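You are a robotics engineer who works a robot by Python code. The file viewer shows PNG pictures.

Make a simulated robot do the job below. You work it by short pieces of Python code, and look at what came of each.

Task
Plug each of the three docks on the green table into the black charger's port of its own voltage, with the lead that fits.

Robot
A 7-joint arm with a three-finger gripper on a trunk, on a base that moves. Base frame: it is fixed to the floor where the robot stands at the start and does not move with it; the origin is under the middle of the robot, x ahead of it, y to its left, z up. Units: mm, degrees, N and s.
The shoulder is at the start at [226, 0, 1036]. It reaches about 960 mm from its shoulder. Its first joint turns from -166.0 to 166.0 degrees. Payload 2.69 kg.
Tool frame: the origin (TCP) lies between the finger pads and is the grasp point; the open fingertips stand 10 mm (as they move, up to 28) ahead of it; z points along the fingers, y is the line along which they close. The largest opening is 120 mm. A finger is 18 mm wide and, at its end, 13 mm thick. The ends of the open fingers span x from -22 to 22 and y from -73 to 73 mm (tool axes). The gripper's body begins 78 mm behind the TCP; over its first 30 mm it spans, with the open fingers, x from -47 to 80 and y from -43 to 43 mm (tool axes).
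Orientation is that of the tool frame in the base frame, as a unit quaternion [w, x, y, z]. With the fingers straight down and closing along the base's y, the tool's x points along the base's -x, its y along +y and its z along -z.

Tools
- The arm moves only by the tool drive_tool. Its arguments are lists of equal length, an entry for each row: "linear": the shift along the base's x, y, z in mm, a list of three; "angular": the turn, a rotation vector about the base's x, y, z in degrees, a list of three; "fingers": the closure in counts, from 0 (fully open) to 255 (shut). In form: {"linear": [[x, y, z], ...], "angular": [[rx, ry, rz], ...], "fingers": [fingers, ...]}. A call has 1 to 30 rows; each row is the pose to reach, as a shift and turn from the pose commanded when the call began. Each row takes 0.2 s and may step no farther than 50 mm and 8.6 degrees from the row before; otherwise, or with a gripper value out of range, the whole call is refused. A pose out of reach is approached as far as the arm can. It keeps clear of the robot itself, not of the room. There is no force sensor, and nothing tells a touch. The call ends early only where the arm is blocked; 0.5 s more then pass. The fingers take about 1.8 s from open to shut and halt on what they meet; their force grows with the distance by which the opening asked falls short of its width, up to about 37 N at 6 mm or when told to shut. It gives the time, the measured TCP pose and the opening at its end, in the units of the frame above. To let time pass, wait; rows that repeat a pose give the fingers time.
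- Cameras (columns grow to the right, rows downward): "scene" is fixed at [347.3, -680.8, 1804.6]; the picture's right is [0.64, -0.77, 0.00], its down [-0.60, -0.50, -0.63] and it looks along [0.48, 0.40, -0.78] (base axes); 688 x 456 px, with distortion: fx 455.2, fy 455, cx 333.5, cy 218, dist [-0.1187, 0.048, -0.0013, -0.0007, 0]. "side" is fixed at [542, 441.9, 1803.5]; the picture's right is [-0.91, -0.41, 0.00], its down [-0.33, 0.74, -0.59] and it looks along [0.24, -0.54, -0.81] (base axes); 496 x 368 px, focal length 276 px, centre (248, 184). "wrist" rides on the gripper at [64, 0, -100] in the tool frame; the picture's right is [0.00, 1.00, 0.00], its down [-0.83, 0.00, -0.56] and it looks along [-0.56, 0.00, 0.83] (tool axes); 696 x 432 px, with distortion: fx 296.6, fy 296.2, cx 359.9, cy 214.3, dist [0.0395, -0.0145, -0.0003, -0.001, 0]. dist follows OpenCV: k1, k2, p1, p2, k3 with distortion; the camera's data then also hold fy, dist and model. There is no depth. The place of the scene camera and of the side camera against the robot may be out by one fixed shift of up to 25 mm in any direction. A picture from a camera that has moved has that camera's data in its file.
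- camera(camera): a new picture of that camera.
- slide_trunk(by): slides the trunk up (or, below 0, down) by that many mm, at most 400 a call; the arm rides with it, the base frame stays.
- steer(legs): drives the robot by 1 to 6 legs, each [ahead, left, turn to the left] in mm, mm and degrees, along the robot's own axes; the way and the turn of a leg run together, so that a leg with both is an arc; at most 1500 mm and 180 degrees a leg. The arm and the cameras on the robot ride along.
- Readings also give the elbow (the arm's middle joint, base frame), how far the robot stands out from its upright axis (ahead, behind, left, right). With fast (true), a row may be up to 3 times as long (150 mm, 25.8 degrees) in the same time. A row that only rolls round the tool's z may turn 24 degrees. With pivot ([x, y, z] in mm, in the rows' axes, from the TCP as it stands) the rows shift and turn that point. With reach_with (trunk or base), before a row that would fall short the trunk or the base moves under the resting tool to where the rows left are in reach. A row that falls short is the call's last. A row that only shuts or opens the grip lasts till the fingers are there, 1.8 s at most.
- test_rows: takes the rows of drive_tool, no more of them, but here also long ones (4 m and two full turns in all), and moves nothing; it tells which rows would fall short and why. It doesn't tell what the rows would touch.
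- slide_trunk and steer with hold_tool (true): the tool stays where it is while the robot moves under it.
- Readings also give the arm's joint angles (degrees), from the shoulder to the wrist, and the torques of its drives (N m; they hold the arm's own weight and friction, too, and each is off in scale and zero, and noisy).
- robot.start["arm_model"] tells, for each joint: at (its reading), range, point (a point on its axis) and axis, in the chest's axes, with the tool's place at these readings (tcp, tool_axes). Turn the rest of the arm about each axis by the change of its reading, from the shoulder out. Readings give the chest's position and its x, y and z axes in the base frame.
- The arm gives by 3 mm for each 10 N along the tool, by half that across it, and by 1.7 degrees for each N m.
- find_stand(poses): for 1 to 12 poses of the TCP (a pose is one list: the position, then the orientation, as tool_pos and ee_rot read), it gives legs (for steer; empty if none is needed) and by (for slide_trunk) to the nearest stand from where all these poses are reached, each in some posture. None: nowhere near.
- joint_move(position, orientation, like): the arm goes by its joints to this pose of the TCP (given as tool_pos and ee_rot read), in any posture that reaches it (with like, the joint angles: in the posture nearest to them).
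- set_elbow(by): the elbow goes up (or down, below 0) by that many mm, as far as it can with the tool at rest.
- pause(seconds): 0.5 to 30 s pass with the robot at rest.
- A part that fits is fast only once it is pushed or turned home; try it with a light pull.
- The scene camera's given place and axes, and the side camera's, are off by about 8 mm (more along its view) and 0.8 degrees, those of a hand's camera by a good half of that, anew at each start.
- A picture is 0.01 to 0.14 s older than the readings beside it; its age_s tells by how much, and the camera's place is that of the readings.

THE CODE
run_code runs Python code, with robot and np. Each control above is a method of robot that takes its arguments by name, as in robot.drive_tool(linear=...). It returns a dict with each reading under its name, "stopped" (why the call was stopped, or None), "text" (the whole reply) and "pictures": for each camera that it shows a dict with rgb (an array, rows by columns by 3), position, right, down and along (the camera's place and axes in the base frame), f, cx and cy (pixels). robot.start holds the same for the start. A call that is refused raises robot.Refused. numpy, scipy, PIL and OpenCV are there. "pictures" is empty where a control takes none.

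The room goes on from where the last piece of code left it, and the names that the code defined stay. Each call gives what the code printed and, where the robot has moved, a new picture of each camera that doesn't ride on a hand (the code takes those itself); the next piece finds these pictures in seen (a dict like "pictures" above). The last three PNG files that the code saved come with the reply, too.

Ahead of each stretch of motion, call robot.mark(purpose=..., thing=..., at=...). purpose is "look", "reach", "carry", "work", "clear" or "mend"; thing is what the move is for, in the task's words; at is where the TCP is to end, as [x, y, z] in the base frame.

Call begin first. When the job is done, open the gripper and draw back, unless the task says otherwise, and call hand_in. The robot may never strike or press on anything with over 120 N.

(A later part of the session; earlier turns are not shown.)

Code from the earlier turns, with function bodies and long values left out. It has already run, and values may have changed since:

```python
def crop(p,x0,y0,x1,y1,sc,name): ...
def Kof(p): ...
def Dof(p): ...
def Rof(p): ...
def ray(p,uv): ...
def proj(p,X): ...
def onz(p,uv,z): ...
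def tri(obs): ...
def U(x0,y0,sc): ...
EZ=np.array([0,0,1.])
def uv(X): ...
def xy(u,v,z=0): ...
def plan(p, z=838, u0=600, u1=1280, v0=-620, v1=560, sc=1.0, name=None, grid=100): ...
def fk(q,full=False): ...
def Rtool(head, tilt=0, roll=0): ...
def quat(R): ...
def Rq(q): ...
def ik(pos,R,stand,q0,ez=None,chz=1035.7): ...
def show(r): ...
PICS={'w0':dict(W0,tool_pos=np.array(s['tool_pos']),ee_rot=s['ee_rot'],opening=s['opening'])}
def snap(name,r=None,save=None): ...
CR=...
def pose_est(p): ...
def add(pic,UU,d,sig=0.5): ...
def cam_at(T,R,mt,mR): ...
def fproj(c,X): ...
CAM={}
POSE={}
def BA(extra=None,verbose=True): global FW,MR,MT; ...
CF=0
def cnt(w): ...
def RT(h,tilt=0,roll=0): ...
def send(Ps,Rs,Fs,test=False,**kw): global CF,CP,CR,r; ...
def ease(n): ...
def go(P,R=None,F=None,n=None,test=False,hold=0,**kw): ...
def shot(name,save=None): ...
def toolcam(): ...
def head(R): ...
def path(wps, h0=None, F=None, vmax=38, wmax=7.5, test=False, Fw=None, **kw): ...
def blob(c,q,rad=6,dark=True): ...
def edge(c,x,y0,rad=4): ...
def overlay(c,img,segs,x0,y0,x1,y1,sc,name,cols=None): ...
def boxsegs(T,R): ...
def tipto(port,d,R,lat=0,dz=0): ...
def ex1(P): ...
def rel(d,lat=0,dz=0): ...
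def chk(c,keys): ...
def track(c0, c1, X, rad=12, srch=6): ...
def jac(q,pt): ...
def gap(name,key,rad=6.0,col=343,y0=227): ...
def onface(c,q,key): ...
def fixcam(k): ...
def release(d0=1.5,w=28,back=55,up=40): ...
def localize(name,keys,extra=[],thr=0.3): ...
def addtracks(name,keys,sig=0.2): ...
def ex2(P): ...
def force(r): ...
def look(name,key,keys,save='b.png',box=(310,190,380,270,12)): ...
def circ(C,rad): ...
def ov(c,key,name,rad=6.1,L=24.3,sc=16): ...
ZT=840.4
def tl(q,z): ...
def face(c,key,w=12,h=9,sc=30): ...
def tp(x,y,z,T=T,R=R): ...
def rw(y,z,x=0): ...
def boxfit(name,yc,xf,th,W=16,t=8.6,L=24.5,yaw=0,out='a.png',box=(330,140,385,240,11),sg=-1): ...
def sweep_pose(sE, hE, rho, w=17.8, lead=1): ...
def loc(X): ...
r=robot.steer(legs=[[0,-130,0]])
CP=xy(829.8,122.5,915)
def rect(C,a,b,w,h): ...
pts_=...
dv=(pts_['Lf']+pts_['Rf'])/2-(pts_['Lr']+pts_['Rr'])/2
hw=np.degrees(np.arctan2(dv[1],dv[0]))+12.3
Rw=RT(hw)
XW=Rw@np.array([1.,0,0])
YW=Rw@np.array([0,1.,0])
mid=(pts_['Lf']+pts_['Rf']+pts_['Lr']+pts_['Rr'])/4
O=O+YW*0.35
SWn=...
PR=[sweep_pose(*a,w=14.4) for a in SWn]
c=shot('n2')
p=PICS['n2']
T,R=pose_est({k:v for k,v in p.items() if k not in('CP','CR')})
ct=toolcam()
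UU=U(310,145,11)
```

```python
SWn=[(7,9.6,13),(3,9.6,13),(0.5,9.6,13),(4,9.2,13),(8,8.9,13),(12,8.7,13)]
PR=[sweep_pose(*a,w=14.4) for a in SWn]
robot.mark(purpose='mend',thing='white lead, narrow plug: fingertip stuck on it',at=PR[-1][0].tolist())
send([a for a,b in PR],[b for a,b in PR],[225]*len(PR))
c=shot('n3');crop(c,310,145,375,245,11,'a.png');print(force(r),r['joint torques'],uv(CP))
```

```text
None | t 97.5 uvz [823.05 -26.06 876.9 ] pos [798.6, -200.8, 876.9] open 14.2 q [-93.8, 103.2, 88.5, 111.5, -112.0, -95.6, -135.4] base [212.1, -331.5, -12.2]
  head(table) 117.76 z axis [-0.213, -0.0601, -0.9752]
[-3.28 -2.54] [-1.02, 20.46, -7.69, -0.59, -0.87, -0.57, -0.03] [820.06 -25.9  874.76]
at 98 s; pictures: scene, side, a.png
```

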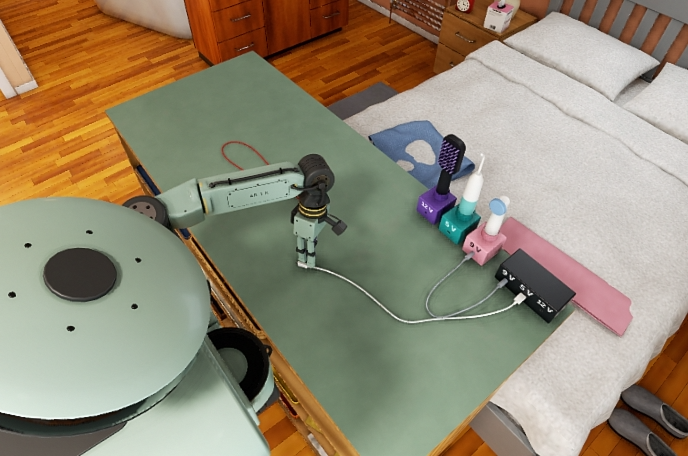

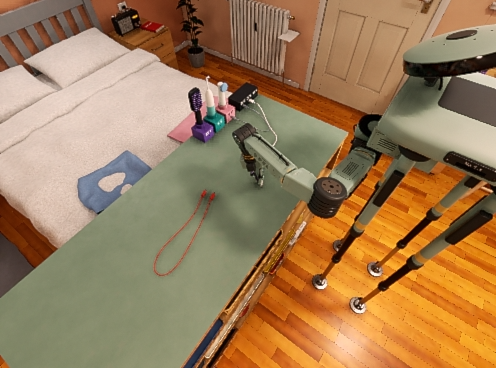

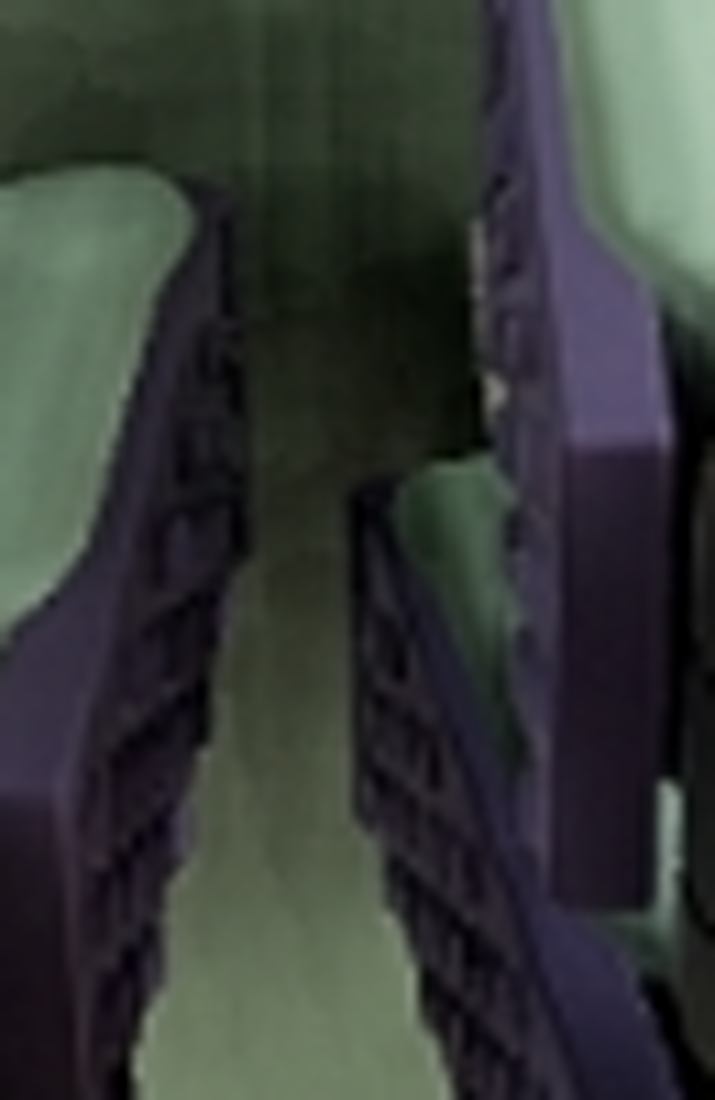

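```python
c=CAM['u3'];T,R=POSE['u3'];UU=U(425,140,11)
for nm,qb,qt in [('rear',(226,335),(298,410)),('front',(150,738),(205,878))]:
    b=onz(c,UU(*qb),ZT+0.5)
    zs=np.arange(8,18,.1);ds=[np.linalg.norm((onz(c,UU(*qt),ZT+z)-b)[:2]) for z in zs];print(nm,zs[np.argmin(ds)],min(ds))
print(np.linalg.norm(onz(c,UU(288,470),ZT+12)-onz(c,UU(447,470),ZT+12)))
c=CAM['n3'];p=PICS['n3'];T,R=pose_est({k:v for k,v in p.items() if k not in('CP','CR')});print(loc(T+R@[0,7.05,28]))
def boxw(sc_,th,W=13,t=7.6,xf=-24.3,L=24.5):
    th=np.radians(th);a=np.array([np.sin(th),np.cos(th)]);b=np.array([np.cos(th),-np.sin(th)])
    cs=[i*a*W/2+j*b*t/2 for i,j in[(-1,-1),(-1,1),(1,1),(1,-1)]];h0=-min(p[1] for p in cs)
    X=lambda x,p:O+XW*x+YW*(sc_+p[0])+EZ*(h0+p[1])
    return [[X(x,p) for p in cs+cs[:1]] for x in(xf,xf+L)]+[[X(xf,p),X(xf+L,p)] for p in cs]
overlay(CAM['SC'],seen['scene']['rgb'],boxw(12,90),288,250,320,278,26,'a.png',cols=[(0,0,255)]*6)
overlay(CAM['SD'],seen['side']['rgb'],boxw(12,90),248,172,272,194,30,'b.png',cols=[(0,0,255)]*6)
crop(seen['scene'],288,250,320,278,26,'c.png')
```

```text
rear 9.999999999999993 1.1866379056390624
front 13.59999999999998 0.1342693287611001
7.399711036892716
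[ 1.54  9.84 11.16]
at 98 s; pictures: a.png, b.png, c.png
```

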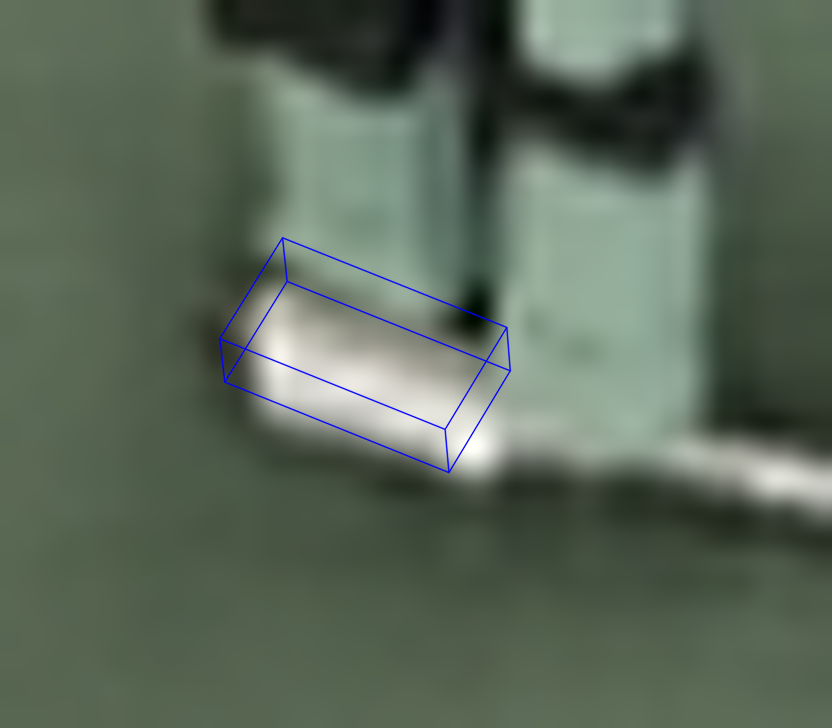

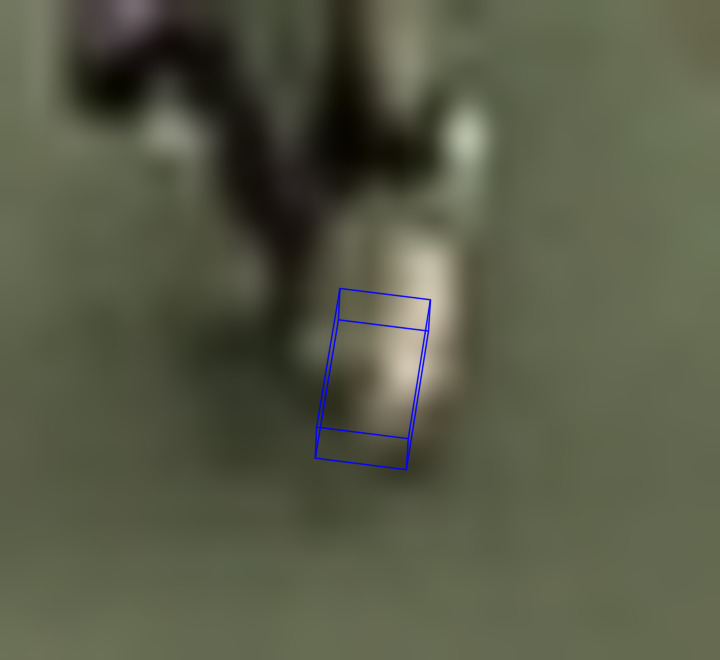

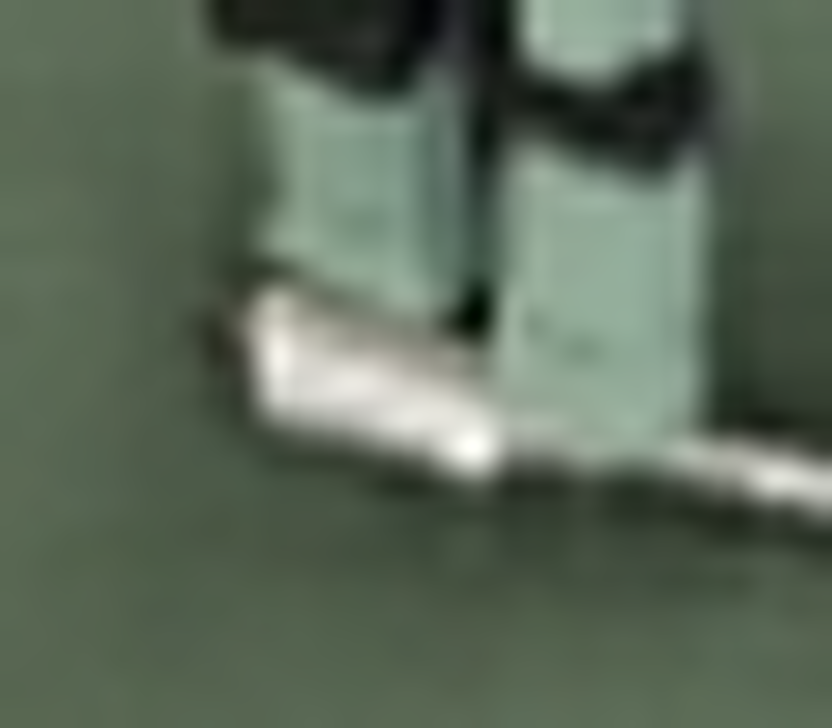

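```python
SWn=[(6,12.5,13),(4,15.5,13),(9,17,13),(12.5,16.5,13)]
PR=[sweep_pose(*a,w=14.4) for a in SWn]
robot.mark(purpose='mend',thing='white lead, narrow plug slid instead of tipping',at=PR[-1][0].tolist())
send([a for a,b in PR],[b for a,b in PR],[225]*len(PR))
c=shot('n4');crop(c,310,135,375,235,11,'a.png');print(force(r),r['joint torques'],uv(CP))
```

```text
None | t 98.6 uvz [821.35 -26.74 881.9 ] pos [796.8, -201.1, 881.9] open 13.6 q [-94.0, 104.4, 88.3, 111.7, -113.1, -95.3, -135.3] base [212.1, -331.5, -12.2]
  head(table) 117.69 z axis [-0.2132, -0.06, -0.9752]
[-1.36 -1.13] [-1.5, 21.69, -11.19, -2.12, -0.38, -0.23, -0.09] [819.61 -26.13 882.56]
at 99 s; pictures: scene, side, a.png
```

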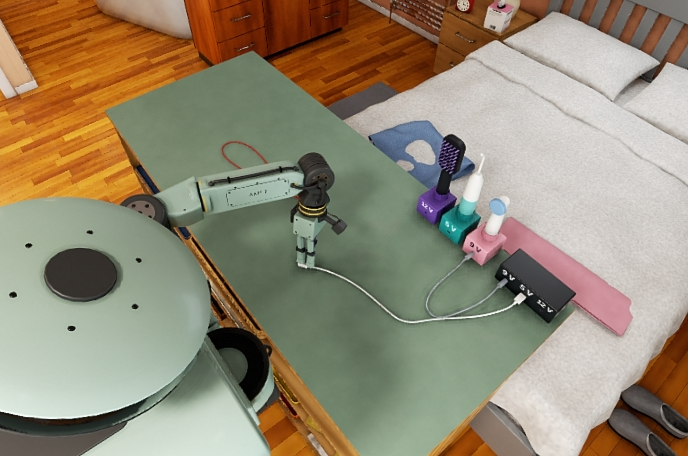

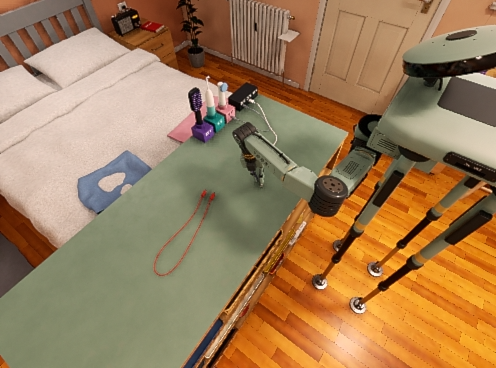

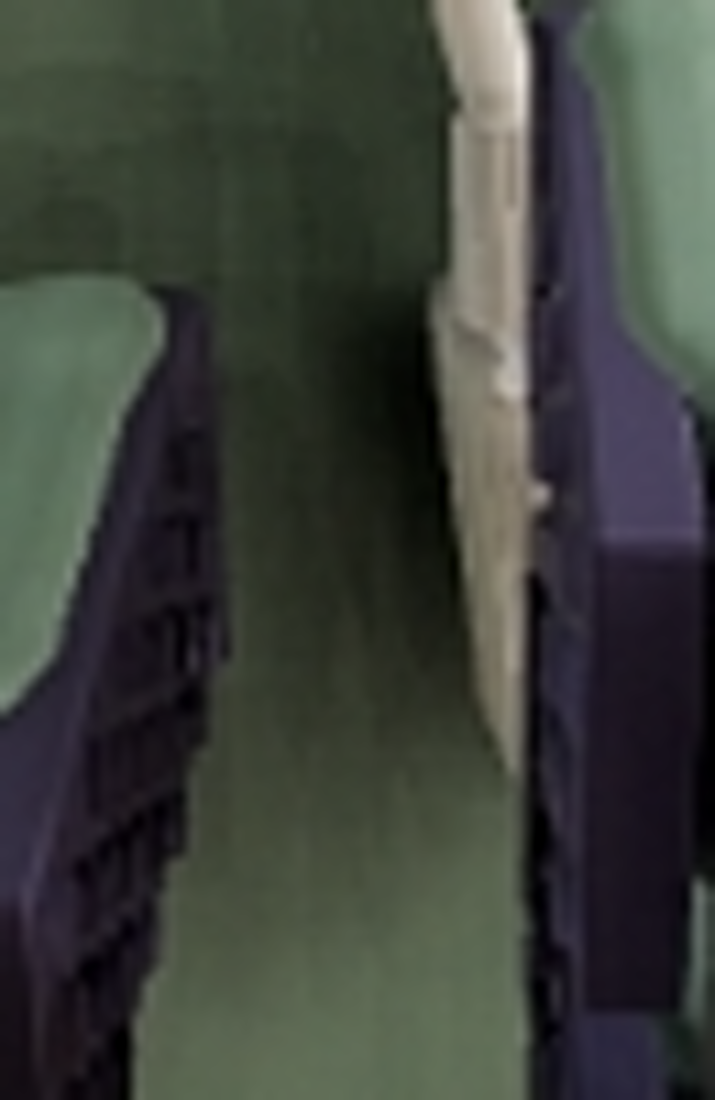

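```python
c=CAM['n4'];T,R=POSE['n4'];UU=U(310,135,11)
def tocmd(X): return CP+CR@(R.T@(X-T))
Q={n:tocmd(onz(c,UU(*q),ZT+z)) for n,q,z in [('br',(430,305),0.6),('bf',(478,735),0.6),('tr',(497,398),12.3),('tf',(524,792),12.3),('rel L',(451,125),6.5),('rel L2',(448,290),6.5)]}
for n in Q: print(n,loc(Q[n]))
print(uv(T-CP))
dv=(Q['bf']+Q['tf'])-(Q['br']+Q['tr']);print(np.degrees(np.arctan2(dv[1],dv[0]))+12.3)
```

```text
br [ 1.9  10.95  0.61]
bf [-22.96  13.47   0.62]
tr [ 2.31 11.74 12.31]
tf [-19.31  13.29  12.32]
rel L [13.25 10.78  6.5 ]
rel L2 [ 5.23 10.63  6.51]
[ 0.75 -0.57  0.01]
122.70481293088861
at 99 s; pictures: none, as the robot has not moved
```

```python
nf=(Q['bf']+Q['tf']+Q['br']+Q['tr'])/4;rear=(Q['br']+Q['tr'])/2
hw=122.6;Rw=RT(hw);XW=Rw@np.array([1.,0,0]);YW=Rw@np.array([0,1.,0])
O=nf+XW*(XW@(rear-nf)-0.2)+YW*7.4;O[2]=ZT;print(uv(O))
SWn=[(-3.6,15,13),(-3.6,13,13),(-3.6,11.0,13),(-1.3,11.3,13),(1.8,11.2,13),(4.4,10.5,12),(6.8,9.3,11),(9.0,7.6,10)]
PR=[sweep_pose(*a,w=14.8) for a in SWn]
robot.mark(purpose='work',thing='white lead, roll the narrow plug flat',at=PR[-1][0].tolist())
send([a for a,b in PR[:3]],[b for a,b in PR[:3]],[224]*3)
c=shot('n5');crop(c,310,145,375,245,11,'a.png');print(force(r),r['joint torques'],uv(CP))
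```

```text
[803.47 -37.48 840.4 ]
None | t 99.4 uvz [819.49 -28.07 878.6 ] pos [794.7, -202.0, 878.6] open 13.6 q [-94.7, 104.2, 88.7, 112.1, -113.5, -94.2, -139.9] base [212.1, -331.5, -12.2]
  head(table) 122.86 z axis [-0.2075, -0.0762, -0.9753]
[-0.45  0.14] [-0.36, 20.83, -9.23, -1.58, 0.0, -0.12, -0.05] [817.88 -28.26 877.02]
at 99 s; pictures: scene, side, a.png
```

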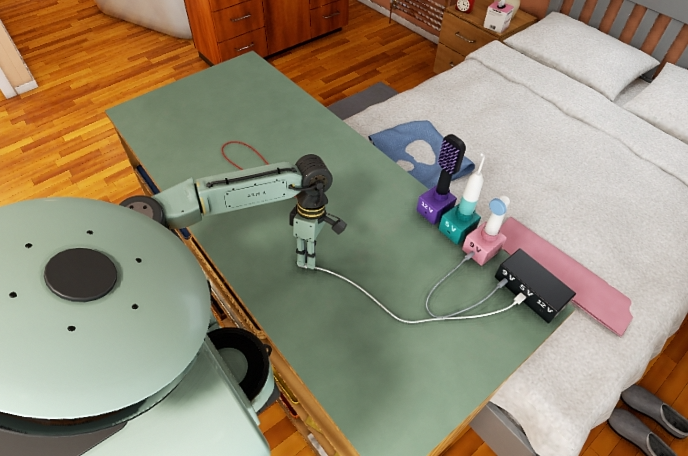

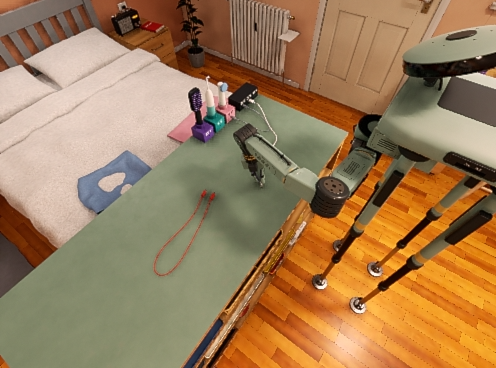

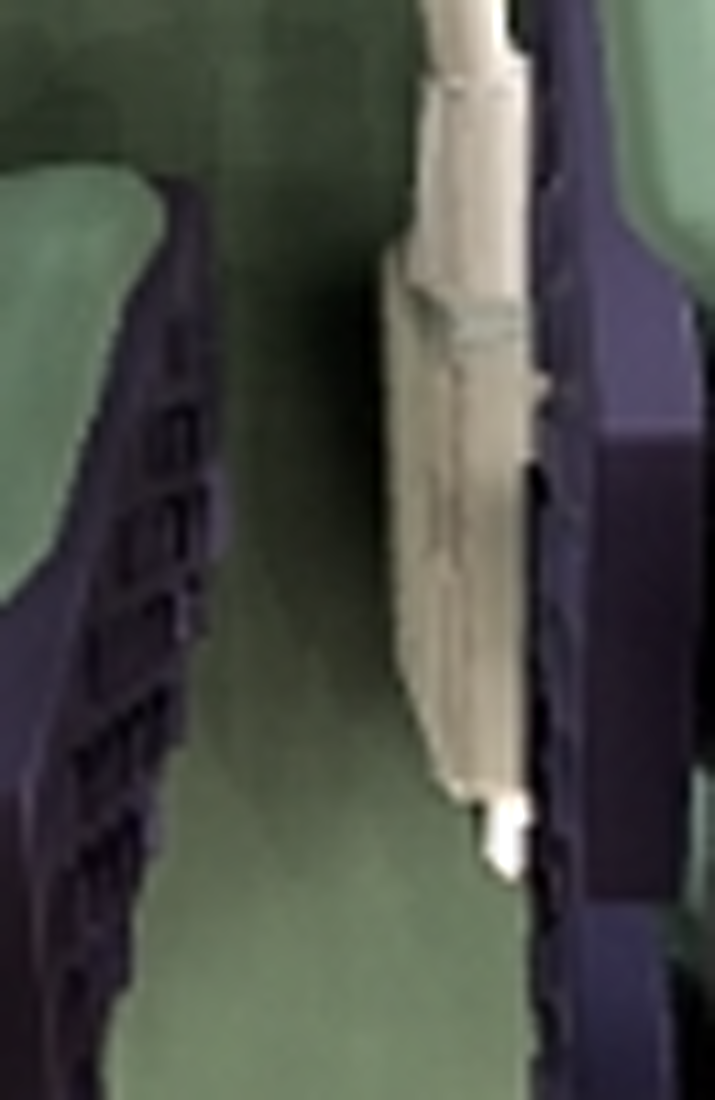

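```python
SWn=[((-2.0,11.3,13,16.7),218),((0,11.4,13,16.7),218),((2.2,11.3,12.5,16.7),218),((4.5,10.7,12,16.7),218),((6.8,9.5,11,16.7),218),((8.8,7.9,10,16.7),218)]
PR=[sweep_pose(*a) for a,f in SWn]
send([a for a,b in PR],[b for a,b in PR],[f for a,f in SWn])
c=shot('n6');crop(c,310,145,375,245,11,'a.png');print(force(r),r['joint torques'],uv(CP))
```

```text
None | t 101.1 uvz [807.76 -35.74 874.5 ] pos [781.6, -207.0, 874.5] open 17.7 q [-97.6, 104.2, 87.8, 117.3, -111.3, -91.6, -142.2] base [212.1, -331.5, -12.2]
  head(table) 123.05 z axis [-0.159, -0.0549, -0.9858]
[-1.45 -1.42] [-0.31, 20.24, -10.87, -1.84, -0.47, -0.22, 0.02] [807.08 -35.17 874.42]
at 101 s; pictures: scene, side, a.png
```

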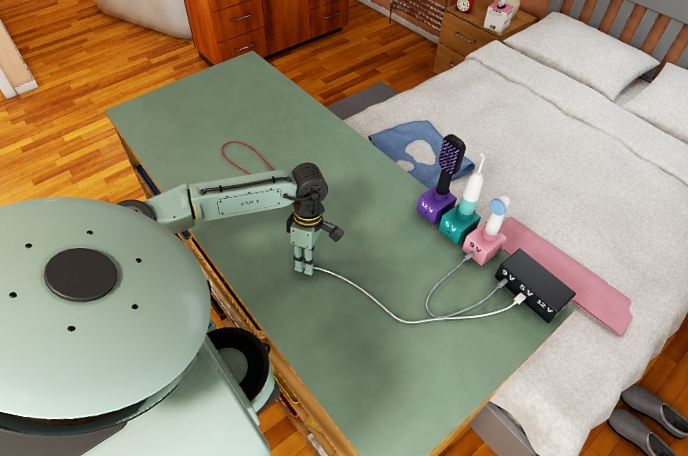

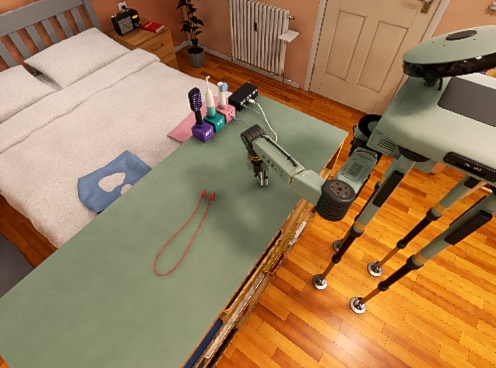

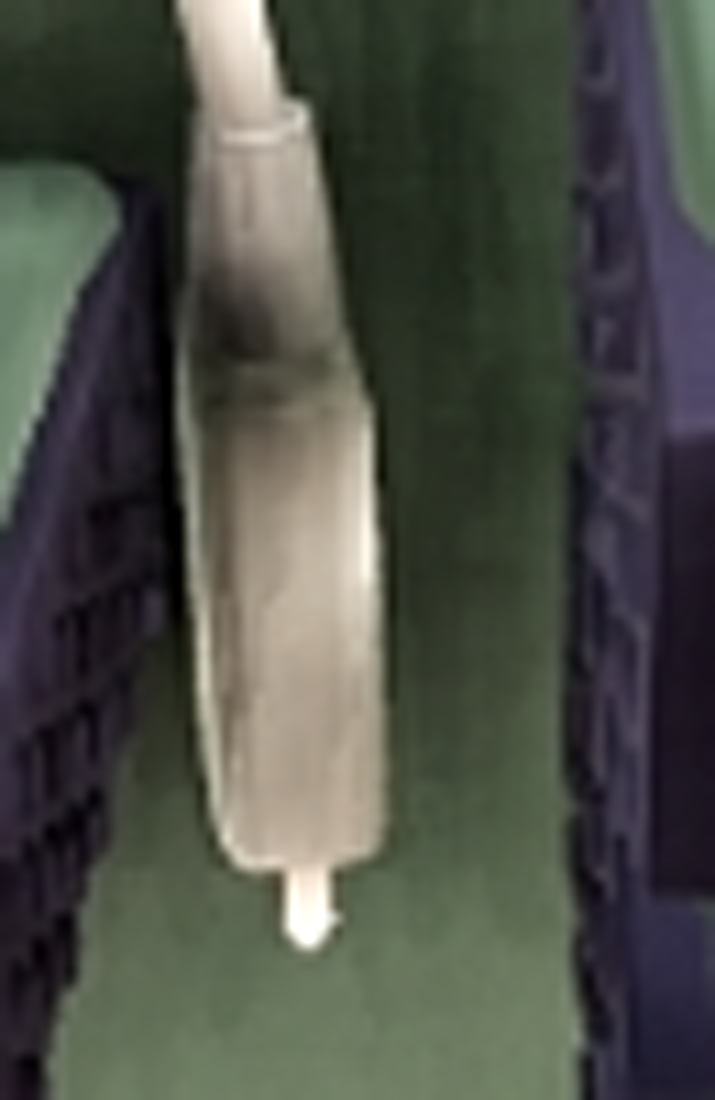

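```python
c=CAM['n6'];T,R=POSE['n6'];UU=U(310,145,11)
Q={n:tocmd(onz(c,UU(*q),ZT+z)) for n,q,z in [('far r',(374,440),12),('far f',(385,830),12),('near r',(205,440),12),('near f',(228,840),12),('front',(305,868),12.6),('rear',(285,410),12.6)]}
for n in Q: print(n,loc(Q[n]))
O=O+YW*(np.mean([loc(Q[k])[1] for k in('far r','far f','near r','near f')])+3.7)+XW*np.clip(loc(Q['front'])[0]+24.3,-2,2)
SWn=[(8,12.5,11),(4,16,13),(-3.6,15.5,13),(-3.6,12.5,13),(-3.6,10.2,13),(-1.3,10.3,13),(1.5,10.2,13),(4,9.5,13),(6.2,8.4,13),(7.5,7.0,13)]
PR=[sweep_pose(*a,w=16.3) for a in SWn]
robot.mark(purpose='mend',thing='white lead, narrow plug stayed on edge: drag it over again',at=PR[-1][0].tolist())
send([a for a,b in PR[:4]],[b for a,b in PR[:4]],[221]*4)
c=shot('n7');crop(c,310,145,375,245,11,'a.png')
send([a for a,b in PR[4:]],[b for a,b in PR[4:]],[221]*6)
c=shot('n8');crop(c,310,145,375,245,11,'b.png');print(force(r),r['joint torques'],uv(CP))
```

```text
far r [-0.45 -0.2  12.28]
far f [-21.42   0.06  12.23]
near r [ 0.09 -7.59 12.27]
near f [-21.22  -7.39  12.21]
front [-22.8   -3.85  12.81]
rear [ 1.62 -4.13 12.88]
None | t 102.2 uvz [820.04 -29.18 879.2 ] pos [795.0, -203.2, 879.2] open 15.5 q [-94.3, 104.0, 88.6, 111.9, -113.4, -94.5, -140.4] base [212.1, -331.5, -12.2]
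  head(table) 123.00 z axis [-0.2106, -0.0742, -0.9748]
None | t 103.6 uvz [811.52 -35.64 876.9 ] pos [785.3, -207.7, 876.9] open 17.4 q [-95.4, 103.8, 88.4, 114.2, -113.1, -94.1, -141.4] base [212.1, -331.5, -12.2]
  head(table) 122.84 z axis [-0.2108, -0.0739, -0.9747]
[1.29 2.12] [-1.31, 18.5, -6.89, -1.14, 0.62, 0.12, -0.02] [810.02 -35.06 872.85]
at 104 s; pictures: scene, side, a.png, b.png
```

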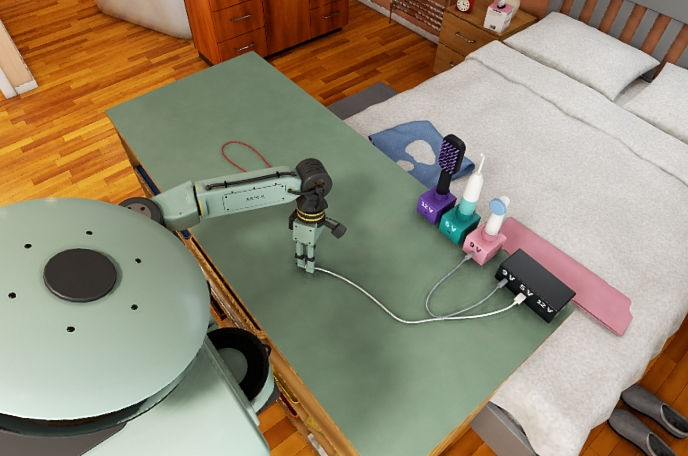

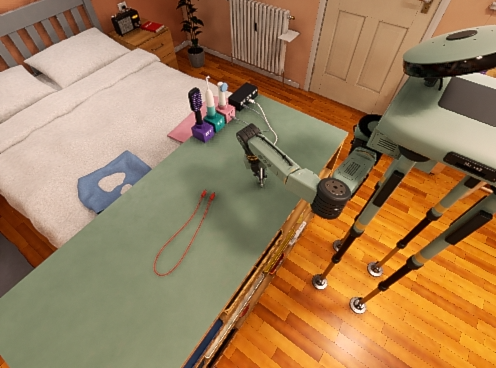

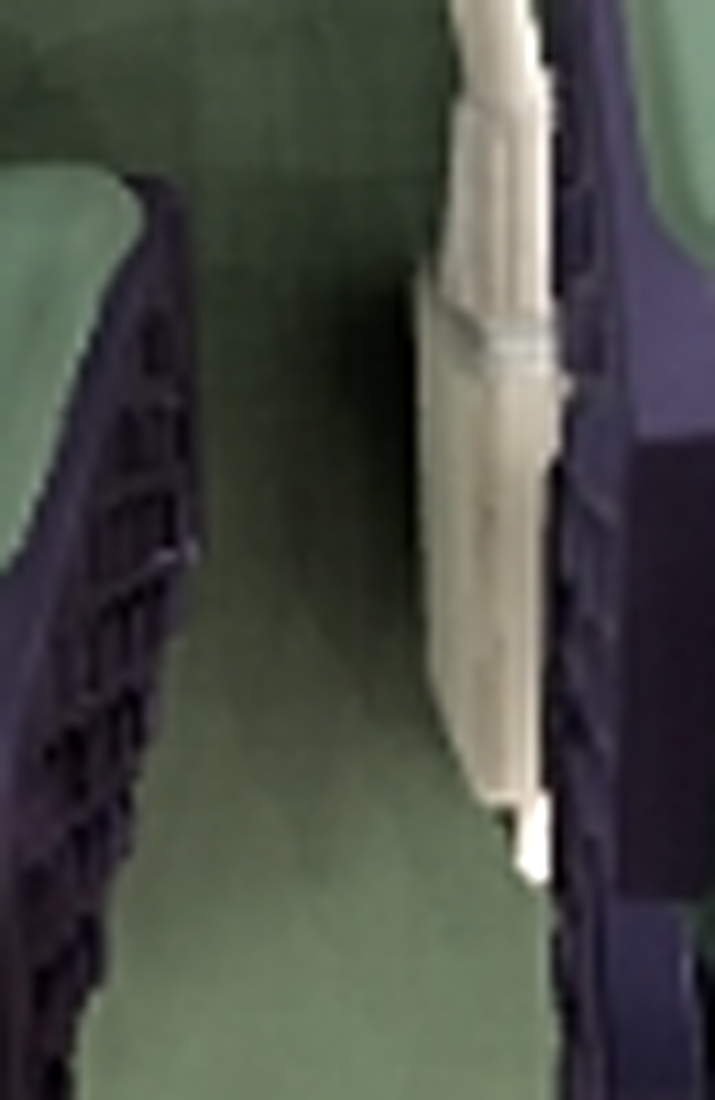

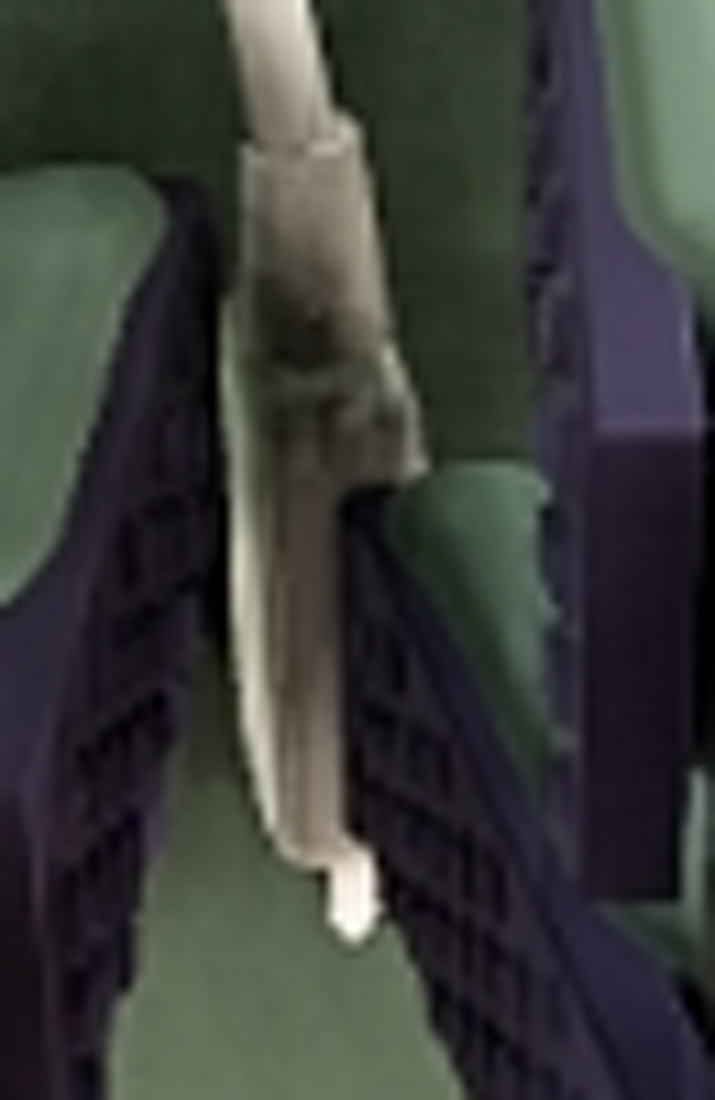

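```python
SWn=[(3.5,11,13),(1.5,13.5,13),(2.5,16,13),(4,15,13)]
PR=[sweep_pose(*a,w=w) for a,w in zip(SWn,[16.3,16.3,19,21])]
robot.mark(purpose='mend',thing='white lead, narrow plug: fingertip bent on its top',at=PR[-1][0].tolist())
send([a for a,b in PR],[b for a,b in PR],[221,221,209,209])
c=shot('n9');crop(c,310,135,375,235,11,'a.png');print(force(r),r['joint torques'],uv(CP))
```

```text
None | t 104.6 uvz [816.31 -32.24 879.6 ] pos [790.7, -205.4, 879.6] open 21.3 q [-95.0, 103.9, 88.0, 113.0, -113.5, -94.7, -140.7] base [212.1, -331.5, -12.2]
  head(table) 122.86 z axis [-0.2102, -0.0767, -0.9746]
[-0.96 -0.8 ] [-1.77, 21.33, -10.91, -1.99, -0.27, -0.16, -0.01] [814.9  -31.95 880.32]
at 105 s; pictures: scene, side, a.png
```

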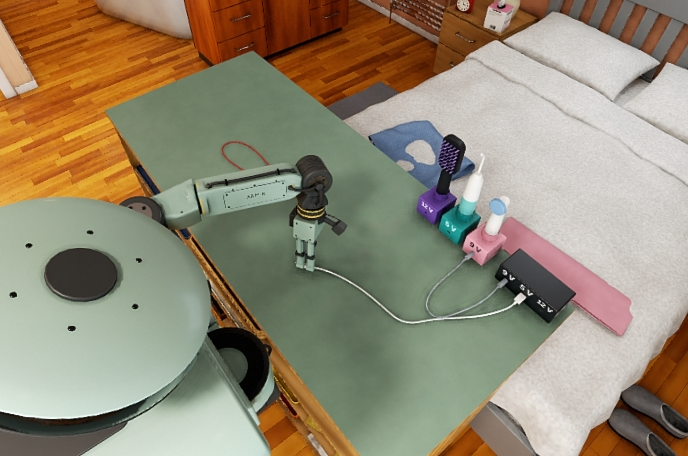

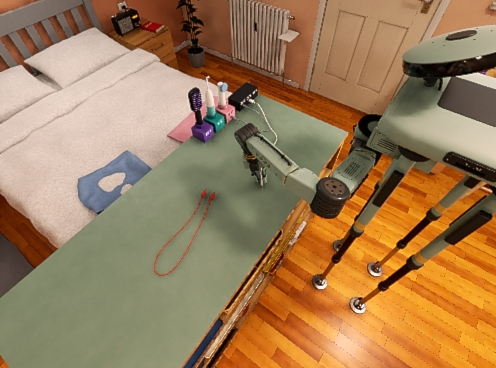

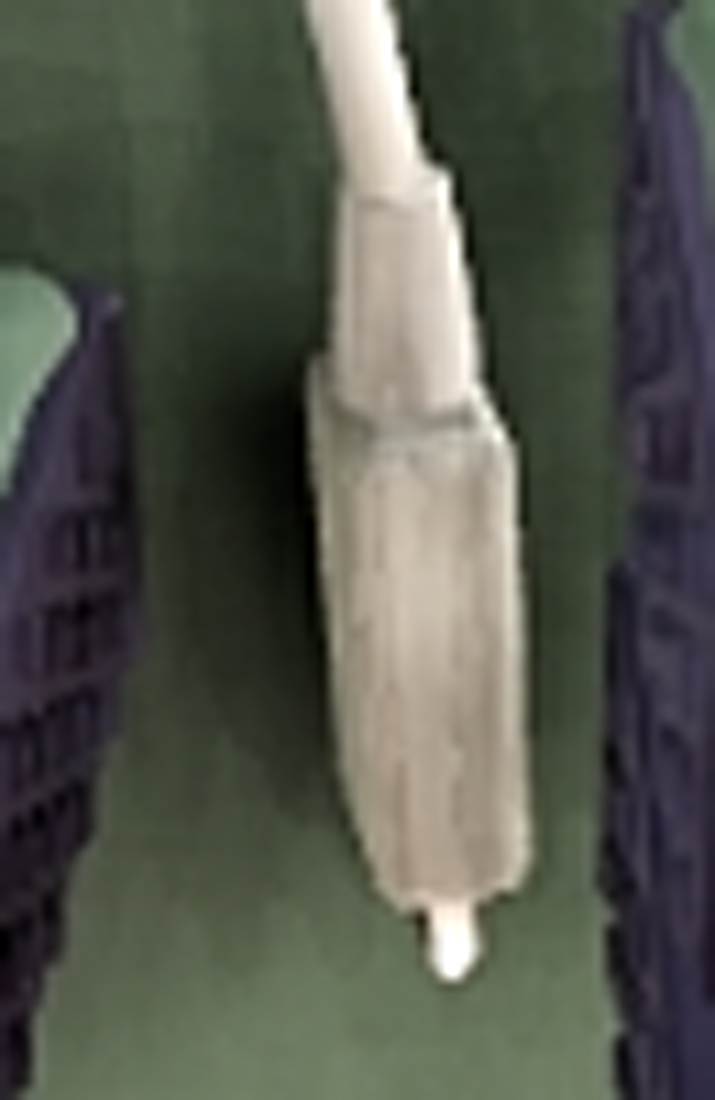

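```python
c=CAM['n9'];T,R=POSE['n9'];UU=U(310,135,11)
Q={n:tocmd(onz(c,UU(*q),ZT+z)) for n,q,z in [('far r',(516,470),12),('far f',(530,850),12),('near r',(311,365),.6),('near f',(340,780),.6),('front',(455,902),12.6),('rear',(430,455),12.6)]}
for n in Q: print(n,loc(Q[n]))
O=O+YW*np.mean([loc(Q[k])[1] for k in('far r','far f')])+XW*np.clip(loc(Q['front'])[0]+24.3,-2,2)
def pp(sp,h,rho,w=21.3): return sweep_pose(-7.4-sp,h,rho,w)
PR=[pp(*a) for a in [(-10.5,11.5,13),(-9.3,9.3,13),(-7.3,9.7,13),(-4.5,10.8,11),(-1.1,11.0,8)]]
robot.mark(purpose='work',thing='white lead, roll the narrow plug flat',at=pp(8.5,7.6,-3)[0].tolist())
send([a for a,b in PR],[b for a,b in PR],[209]*len(PR))
c=shot('n10');crop(c,310,145,375,245,11,'a.png');print(force(r),r['joint torques'],uv(CP))
```

```text
far r [-0.29  0.44 12.34]
far f [-21.31   1.4   12.31]
near r [ 0.42 -7.12  0.93]
near f [-23.27  -6.15   0.9 ]
front [-23.5   -2.51  12.9 ]
rear [ 1.16 -3.7  12.94]
None | t 105.9 uvz [821.98 -27.73 878.  ] pos [797.2, -202.2, 878.0] open 21.3 q [-96.4, 104.4, 87.6, 115.6, -110.1, -91.0, -141.6] base [212.1, -331.5, -12.2]
  head(table) 122.87 z axis [-0.1292, -0.0464, -0.9905]
[-0.36 -0.53] [-1.51, 21.6, -11.49, -1.67, -0.16, -0.04, -0.05] [821.47 -28.69 877.65]
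at 106 s; pictures: scene, side, a.png
```

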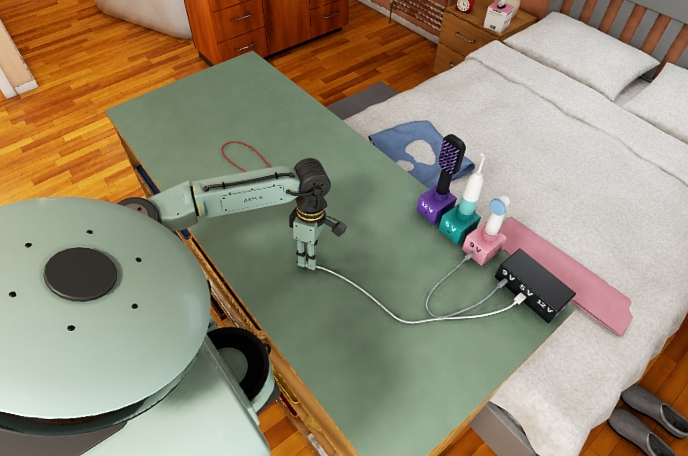

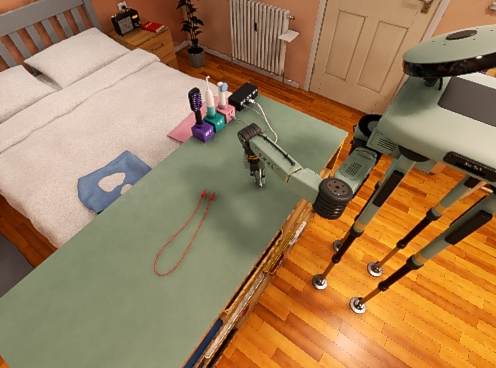

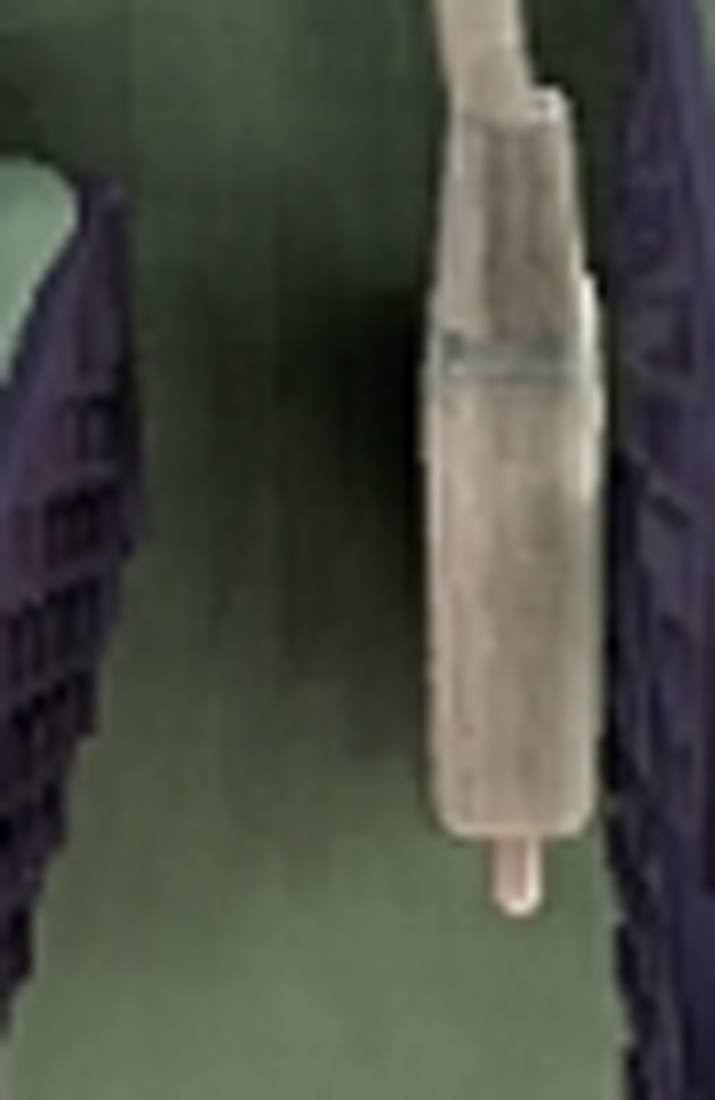

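```python
O=O-YW*4.5
SWn=[(-0.5,12,10,21.3),(0.5,14.5,15,20),(0.3,15,20,17.2),(0,14.3,24,17.2)]
PR=[sweep_pose(*a) for a in SWn]
send([a for a,b in PR],[b for a,b in PR],[209,219,219,219],test=True)
robot.mark(purpose='mend',thing='white lead, narrow plug slid again: roll it from its top edge',at=PR[-1][0].tolist())
send([a for a,b in PR],[b for a,b in PR],[209,219,219,219])
c=shot('n11');crop(c,310,135,375,235,11,'a.png');print(force(r),r['joint torques'],uv(CP))
```

```text
every row is in reach
None | t 107.2 uvz [824.82 -26.7  876.1 ] pos [800.2, -201.8, 876.1] open 17.4 q [-88.4, 102.4, 92.1, 102.5, -119.0, -102.0, -137.0] base [212.1, -331.5, -12.2]
  head(table) 122.62 z axis [-0.3795, -0.1411, -0.9144]
[-2.8  -1.94] [-1.14, 23.98, -10.93, -1.48, -0.61, -0.49, -0.01] [824.   -27.07 876.78]
at 107 s; pictures: scene, side, a.png
```

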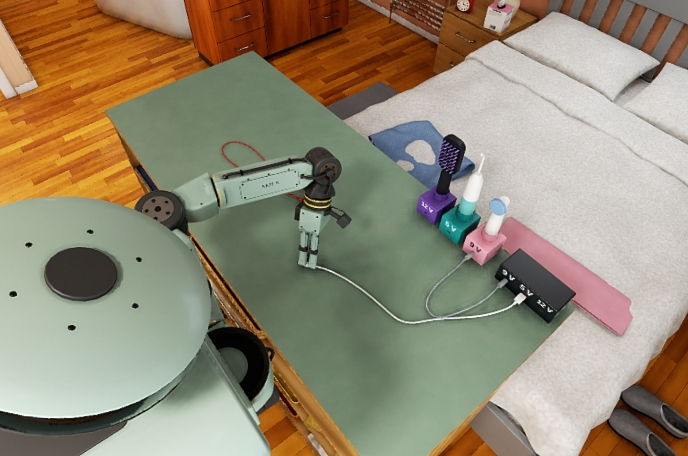

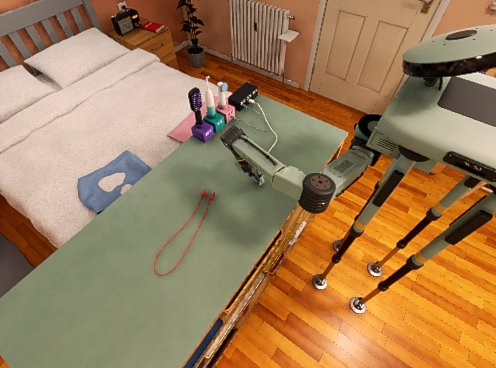

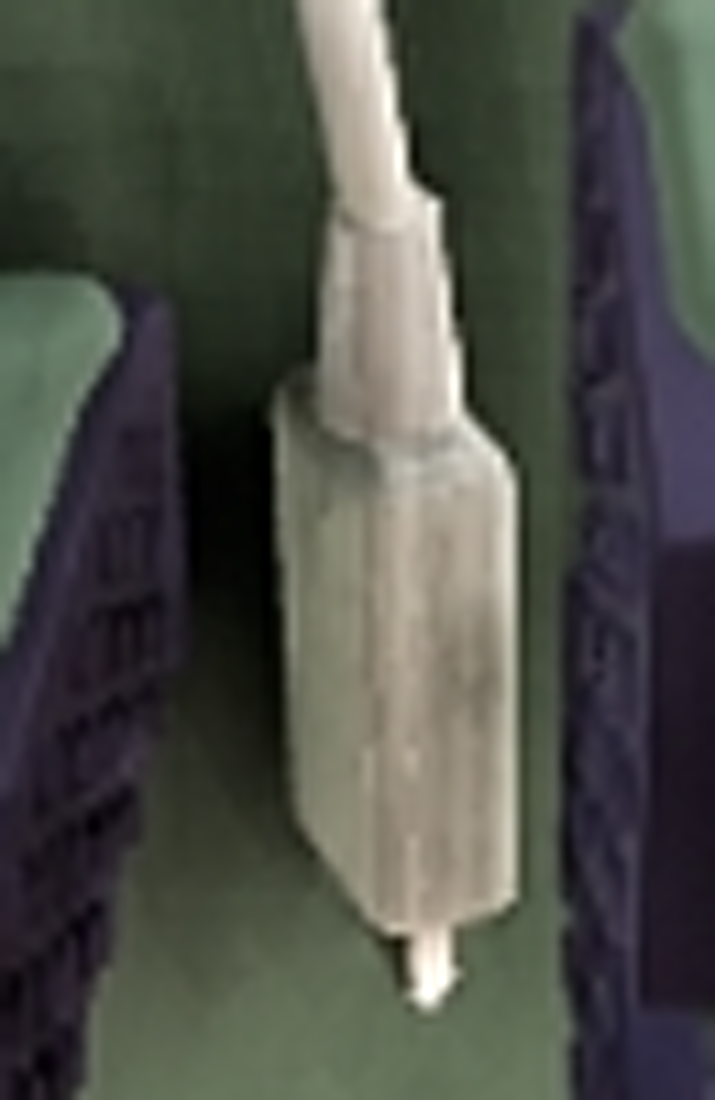

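```python
print(O,XW,YW,Rw,CP,CF)
print(uv(O))
```

```text
[ 781.27 -208.67  840.4 ] [ 0.35 -0.94  0.  ] [-0.94 -0.35  0.  ] [[ 0.35 -0.94  0.  ]
 [-0.94 -0.35  0.  ]
 [ 0.    0.   -1.  ]] [ 799.32 -201.99  876.78] 219
[807.79 -37.44 840.4 ]
at 107 s; pictures: none, as the robot has not moved
```

```python
c=CAM['n11'];T,R=POSE['n11']
crop(c,310,135,390,235,11,'a.png')
crop(c,200,60,520,330,3,'b.png')
u_=U(310,135,11)
for nm,q,z in [('far top rear',(517,490),12.5),('far top front',(517,890),12.5),('top front',(440,925),13.2),('top rear',(440,470),13.2),('near bot rear',(273,410),1.0),('near bot front',(297,810),1.0)]:
    print(nm,loc(tocmd(onz(c,u_(*q),ZT+z))))
print(loc(CP),loc(T),CP-T)
```

```text
far top rear [-0.69 -1.69 12.91]
far top front [-22.79  -1.42  12.93]
top front [-23.29  -5.83  13.62]
top rear [ 1.41 -5.78 13.6 ]
near bot rear [-0.45 -9.29  1.4 ]
near bot front [-23.1   -8.71   1.42]
[ -0.   -19.25  36.38] [  0.4  -19.39  35.99] [-0.27  0.32  0.39]
at 107 s; pictures: a.png, b.png
```

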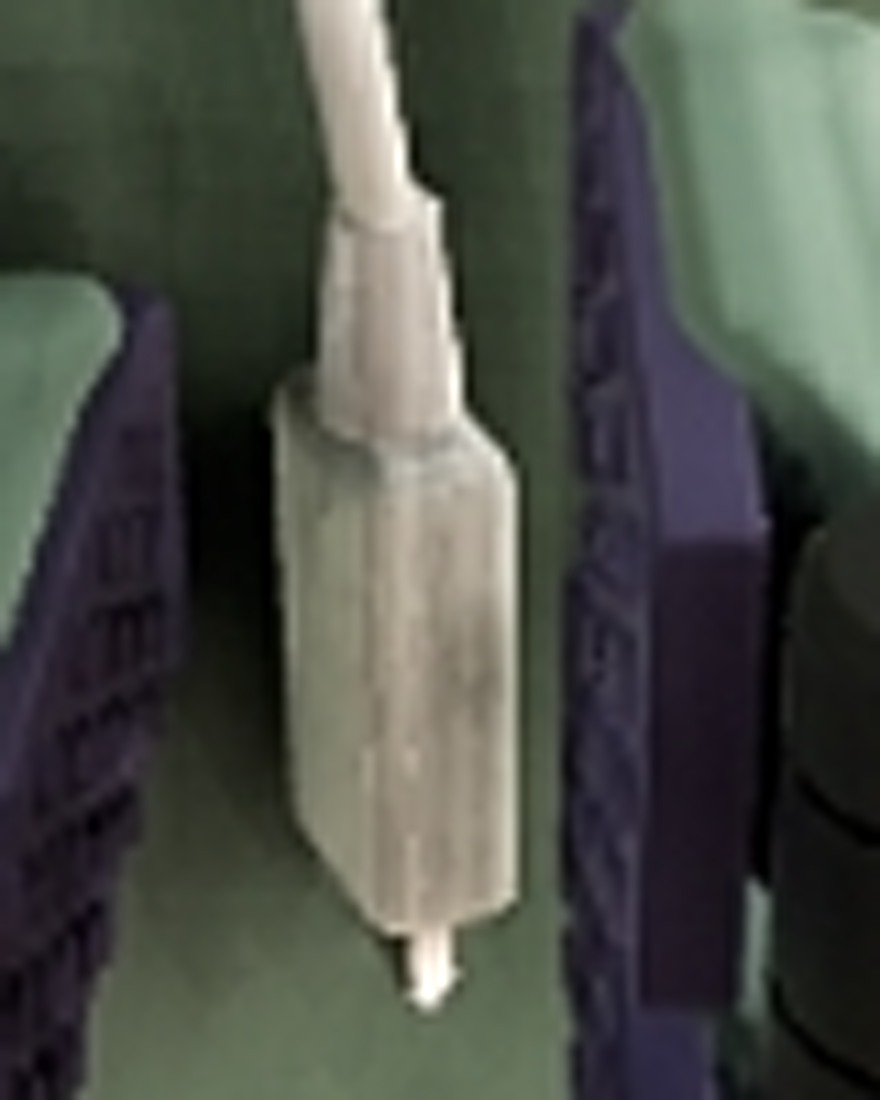

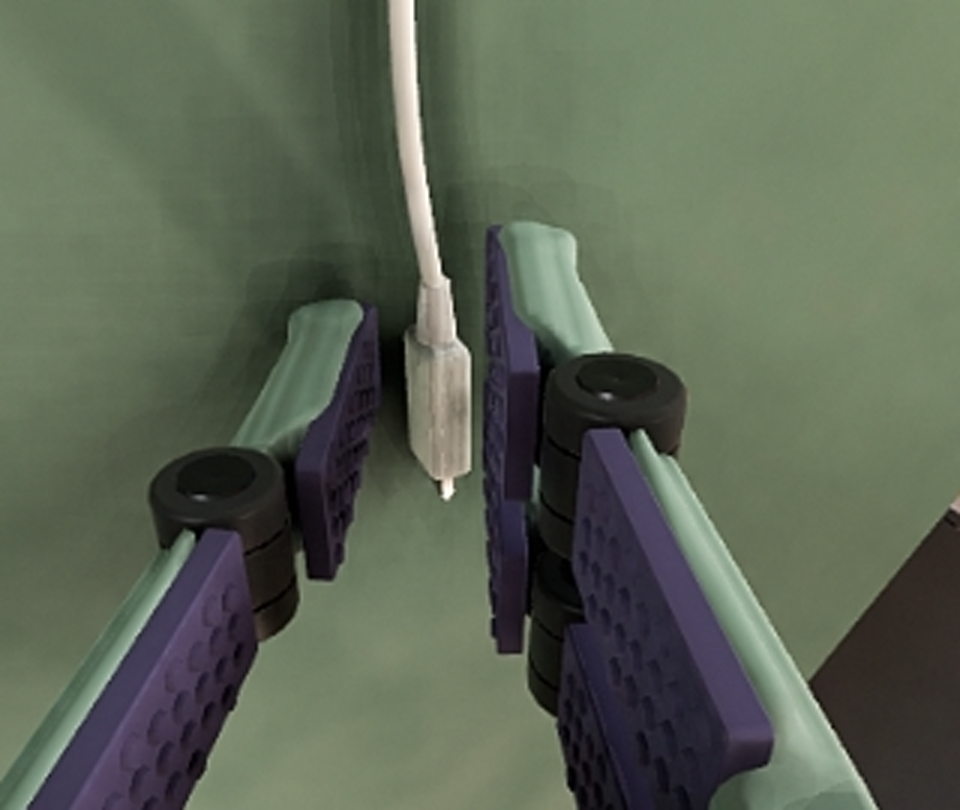

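```python
O=O+YW*(-1.5)+XW*1.1
rows=[(-1.2,13.8,24),(-1.8,12.6,24),(-1.8,11.0,24),(-1.8,11.0,24),(-0.6,11.0,24),(0.7,11.0,24),(1.8,10.7,23.5),(2.8,10.3,23),(3.7,10.0,21.5),(4.6,9.7,20),(5.1,9.05,18.5),(5.6,8.4,17),(6.2,7.15,14.5)]
PR=[sweep_pose(*a,17.2) for a in rows]
robot.mark(purpose='work',thing='narrow plug of the white lead',at=PR[-1][0].tolist())
send([p for p,_ in PR],[R_ for _,R_ in PR],[219]*len(PR))
c=shot('n12');crop(c,310,135,390,235,11,'a.png');crop(c,200,60,520,330,3,'b.png')
print(r['joint torques'])
```

```text
None | t 110.3 uvz [819.4  -33.31 870.9 ] pos [793.5, -207.1, 870.9] open 17.4 q [-93.8, 103.6, 89.8, 111.9, -113.6, -94.3, -140.4] base [212.1, -331.5, -12.2]
  head(table) 122.89 z axis [-0.2326, -0.085, -0.9688]
[-0.95, 21.86, -11.26, -1.99, -0.48, -0.32, 0.06]
at 110 s; pictures: scene, side, a.png, b.png
```

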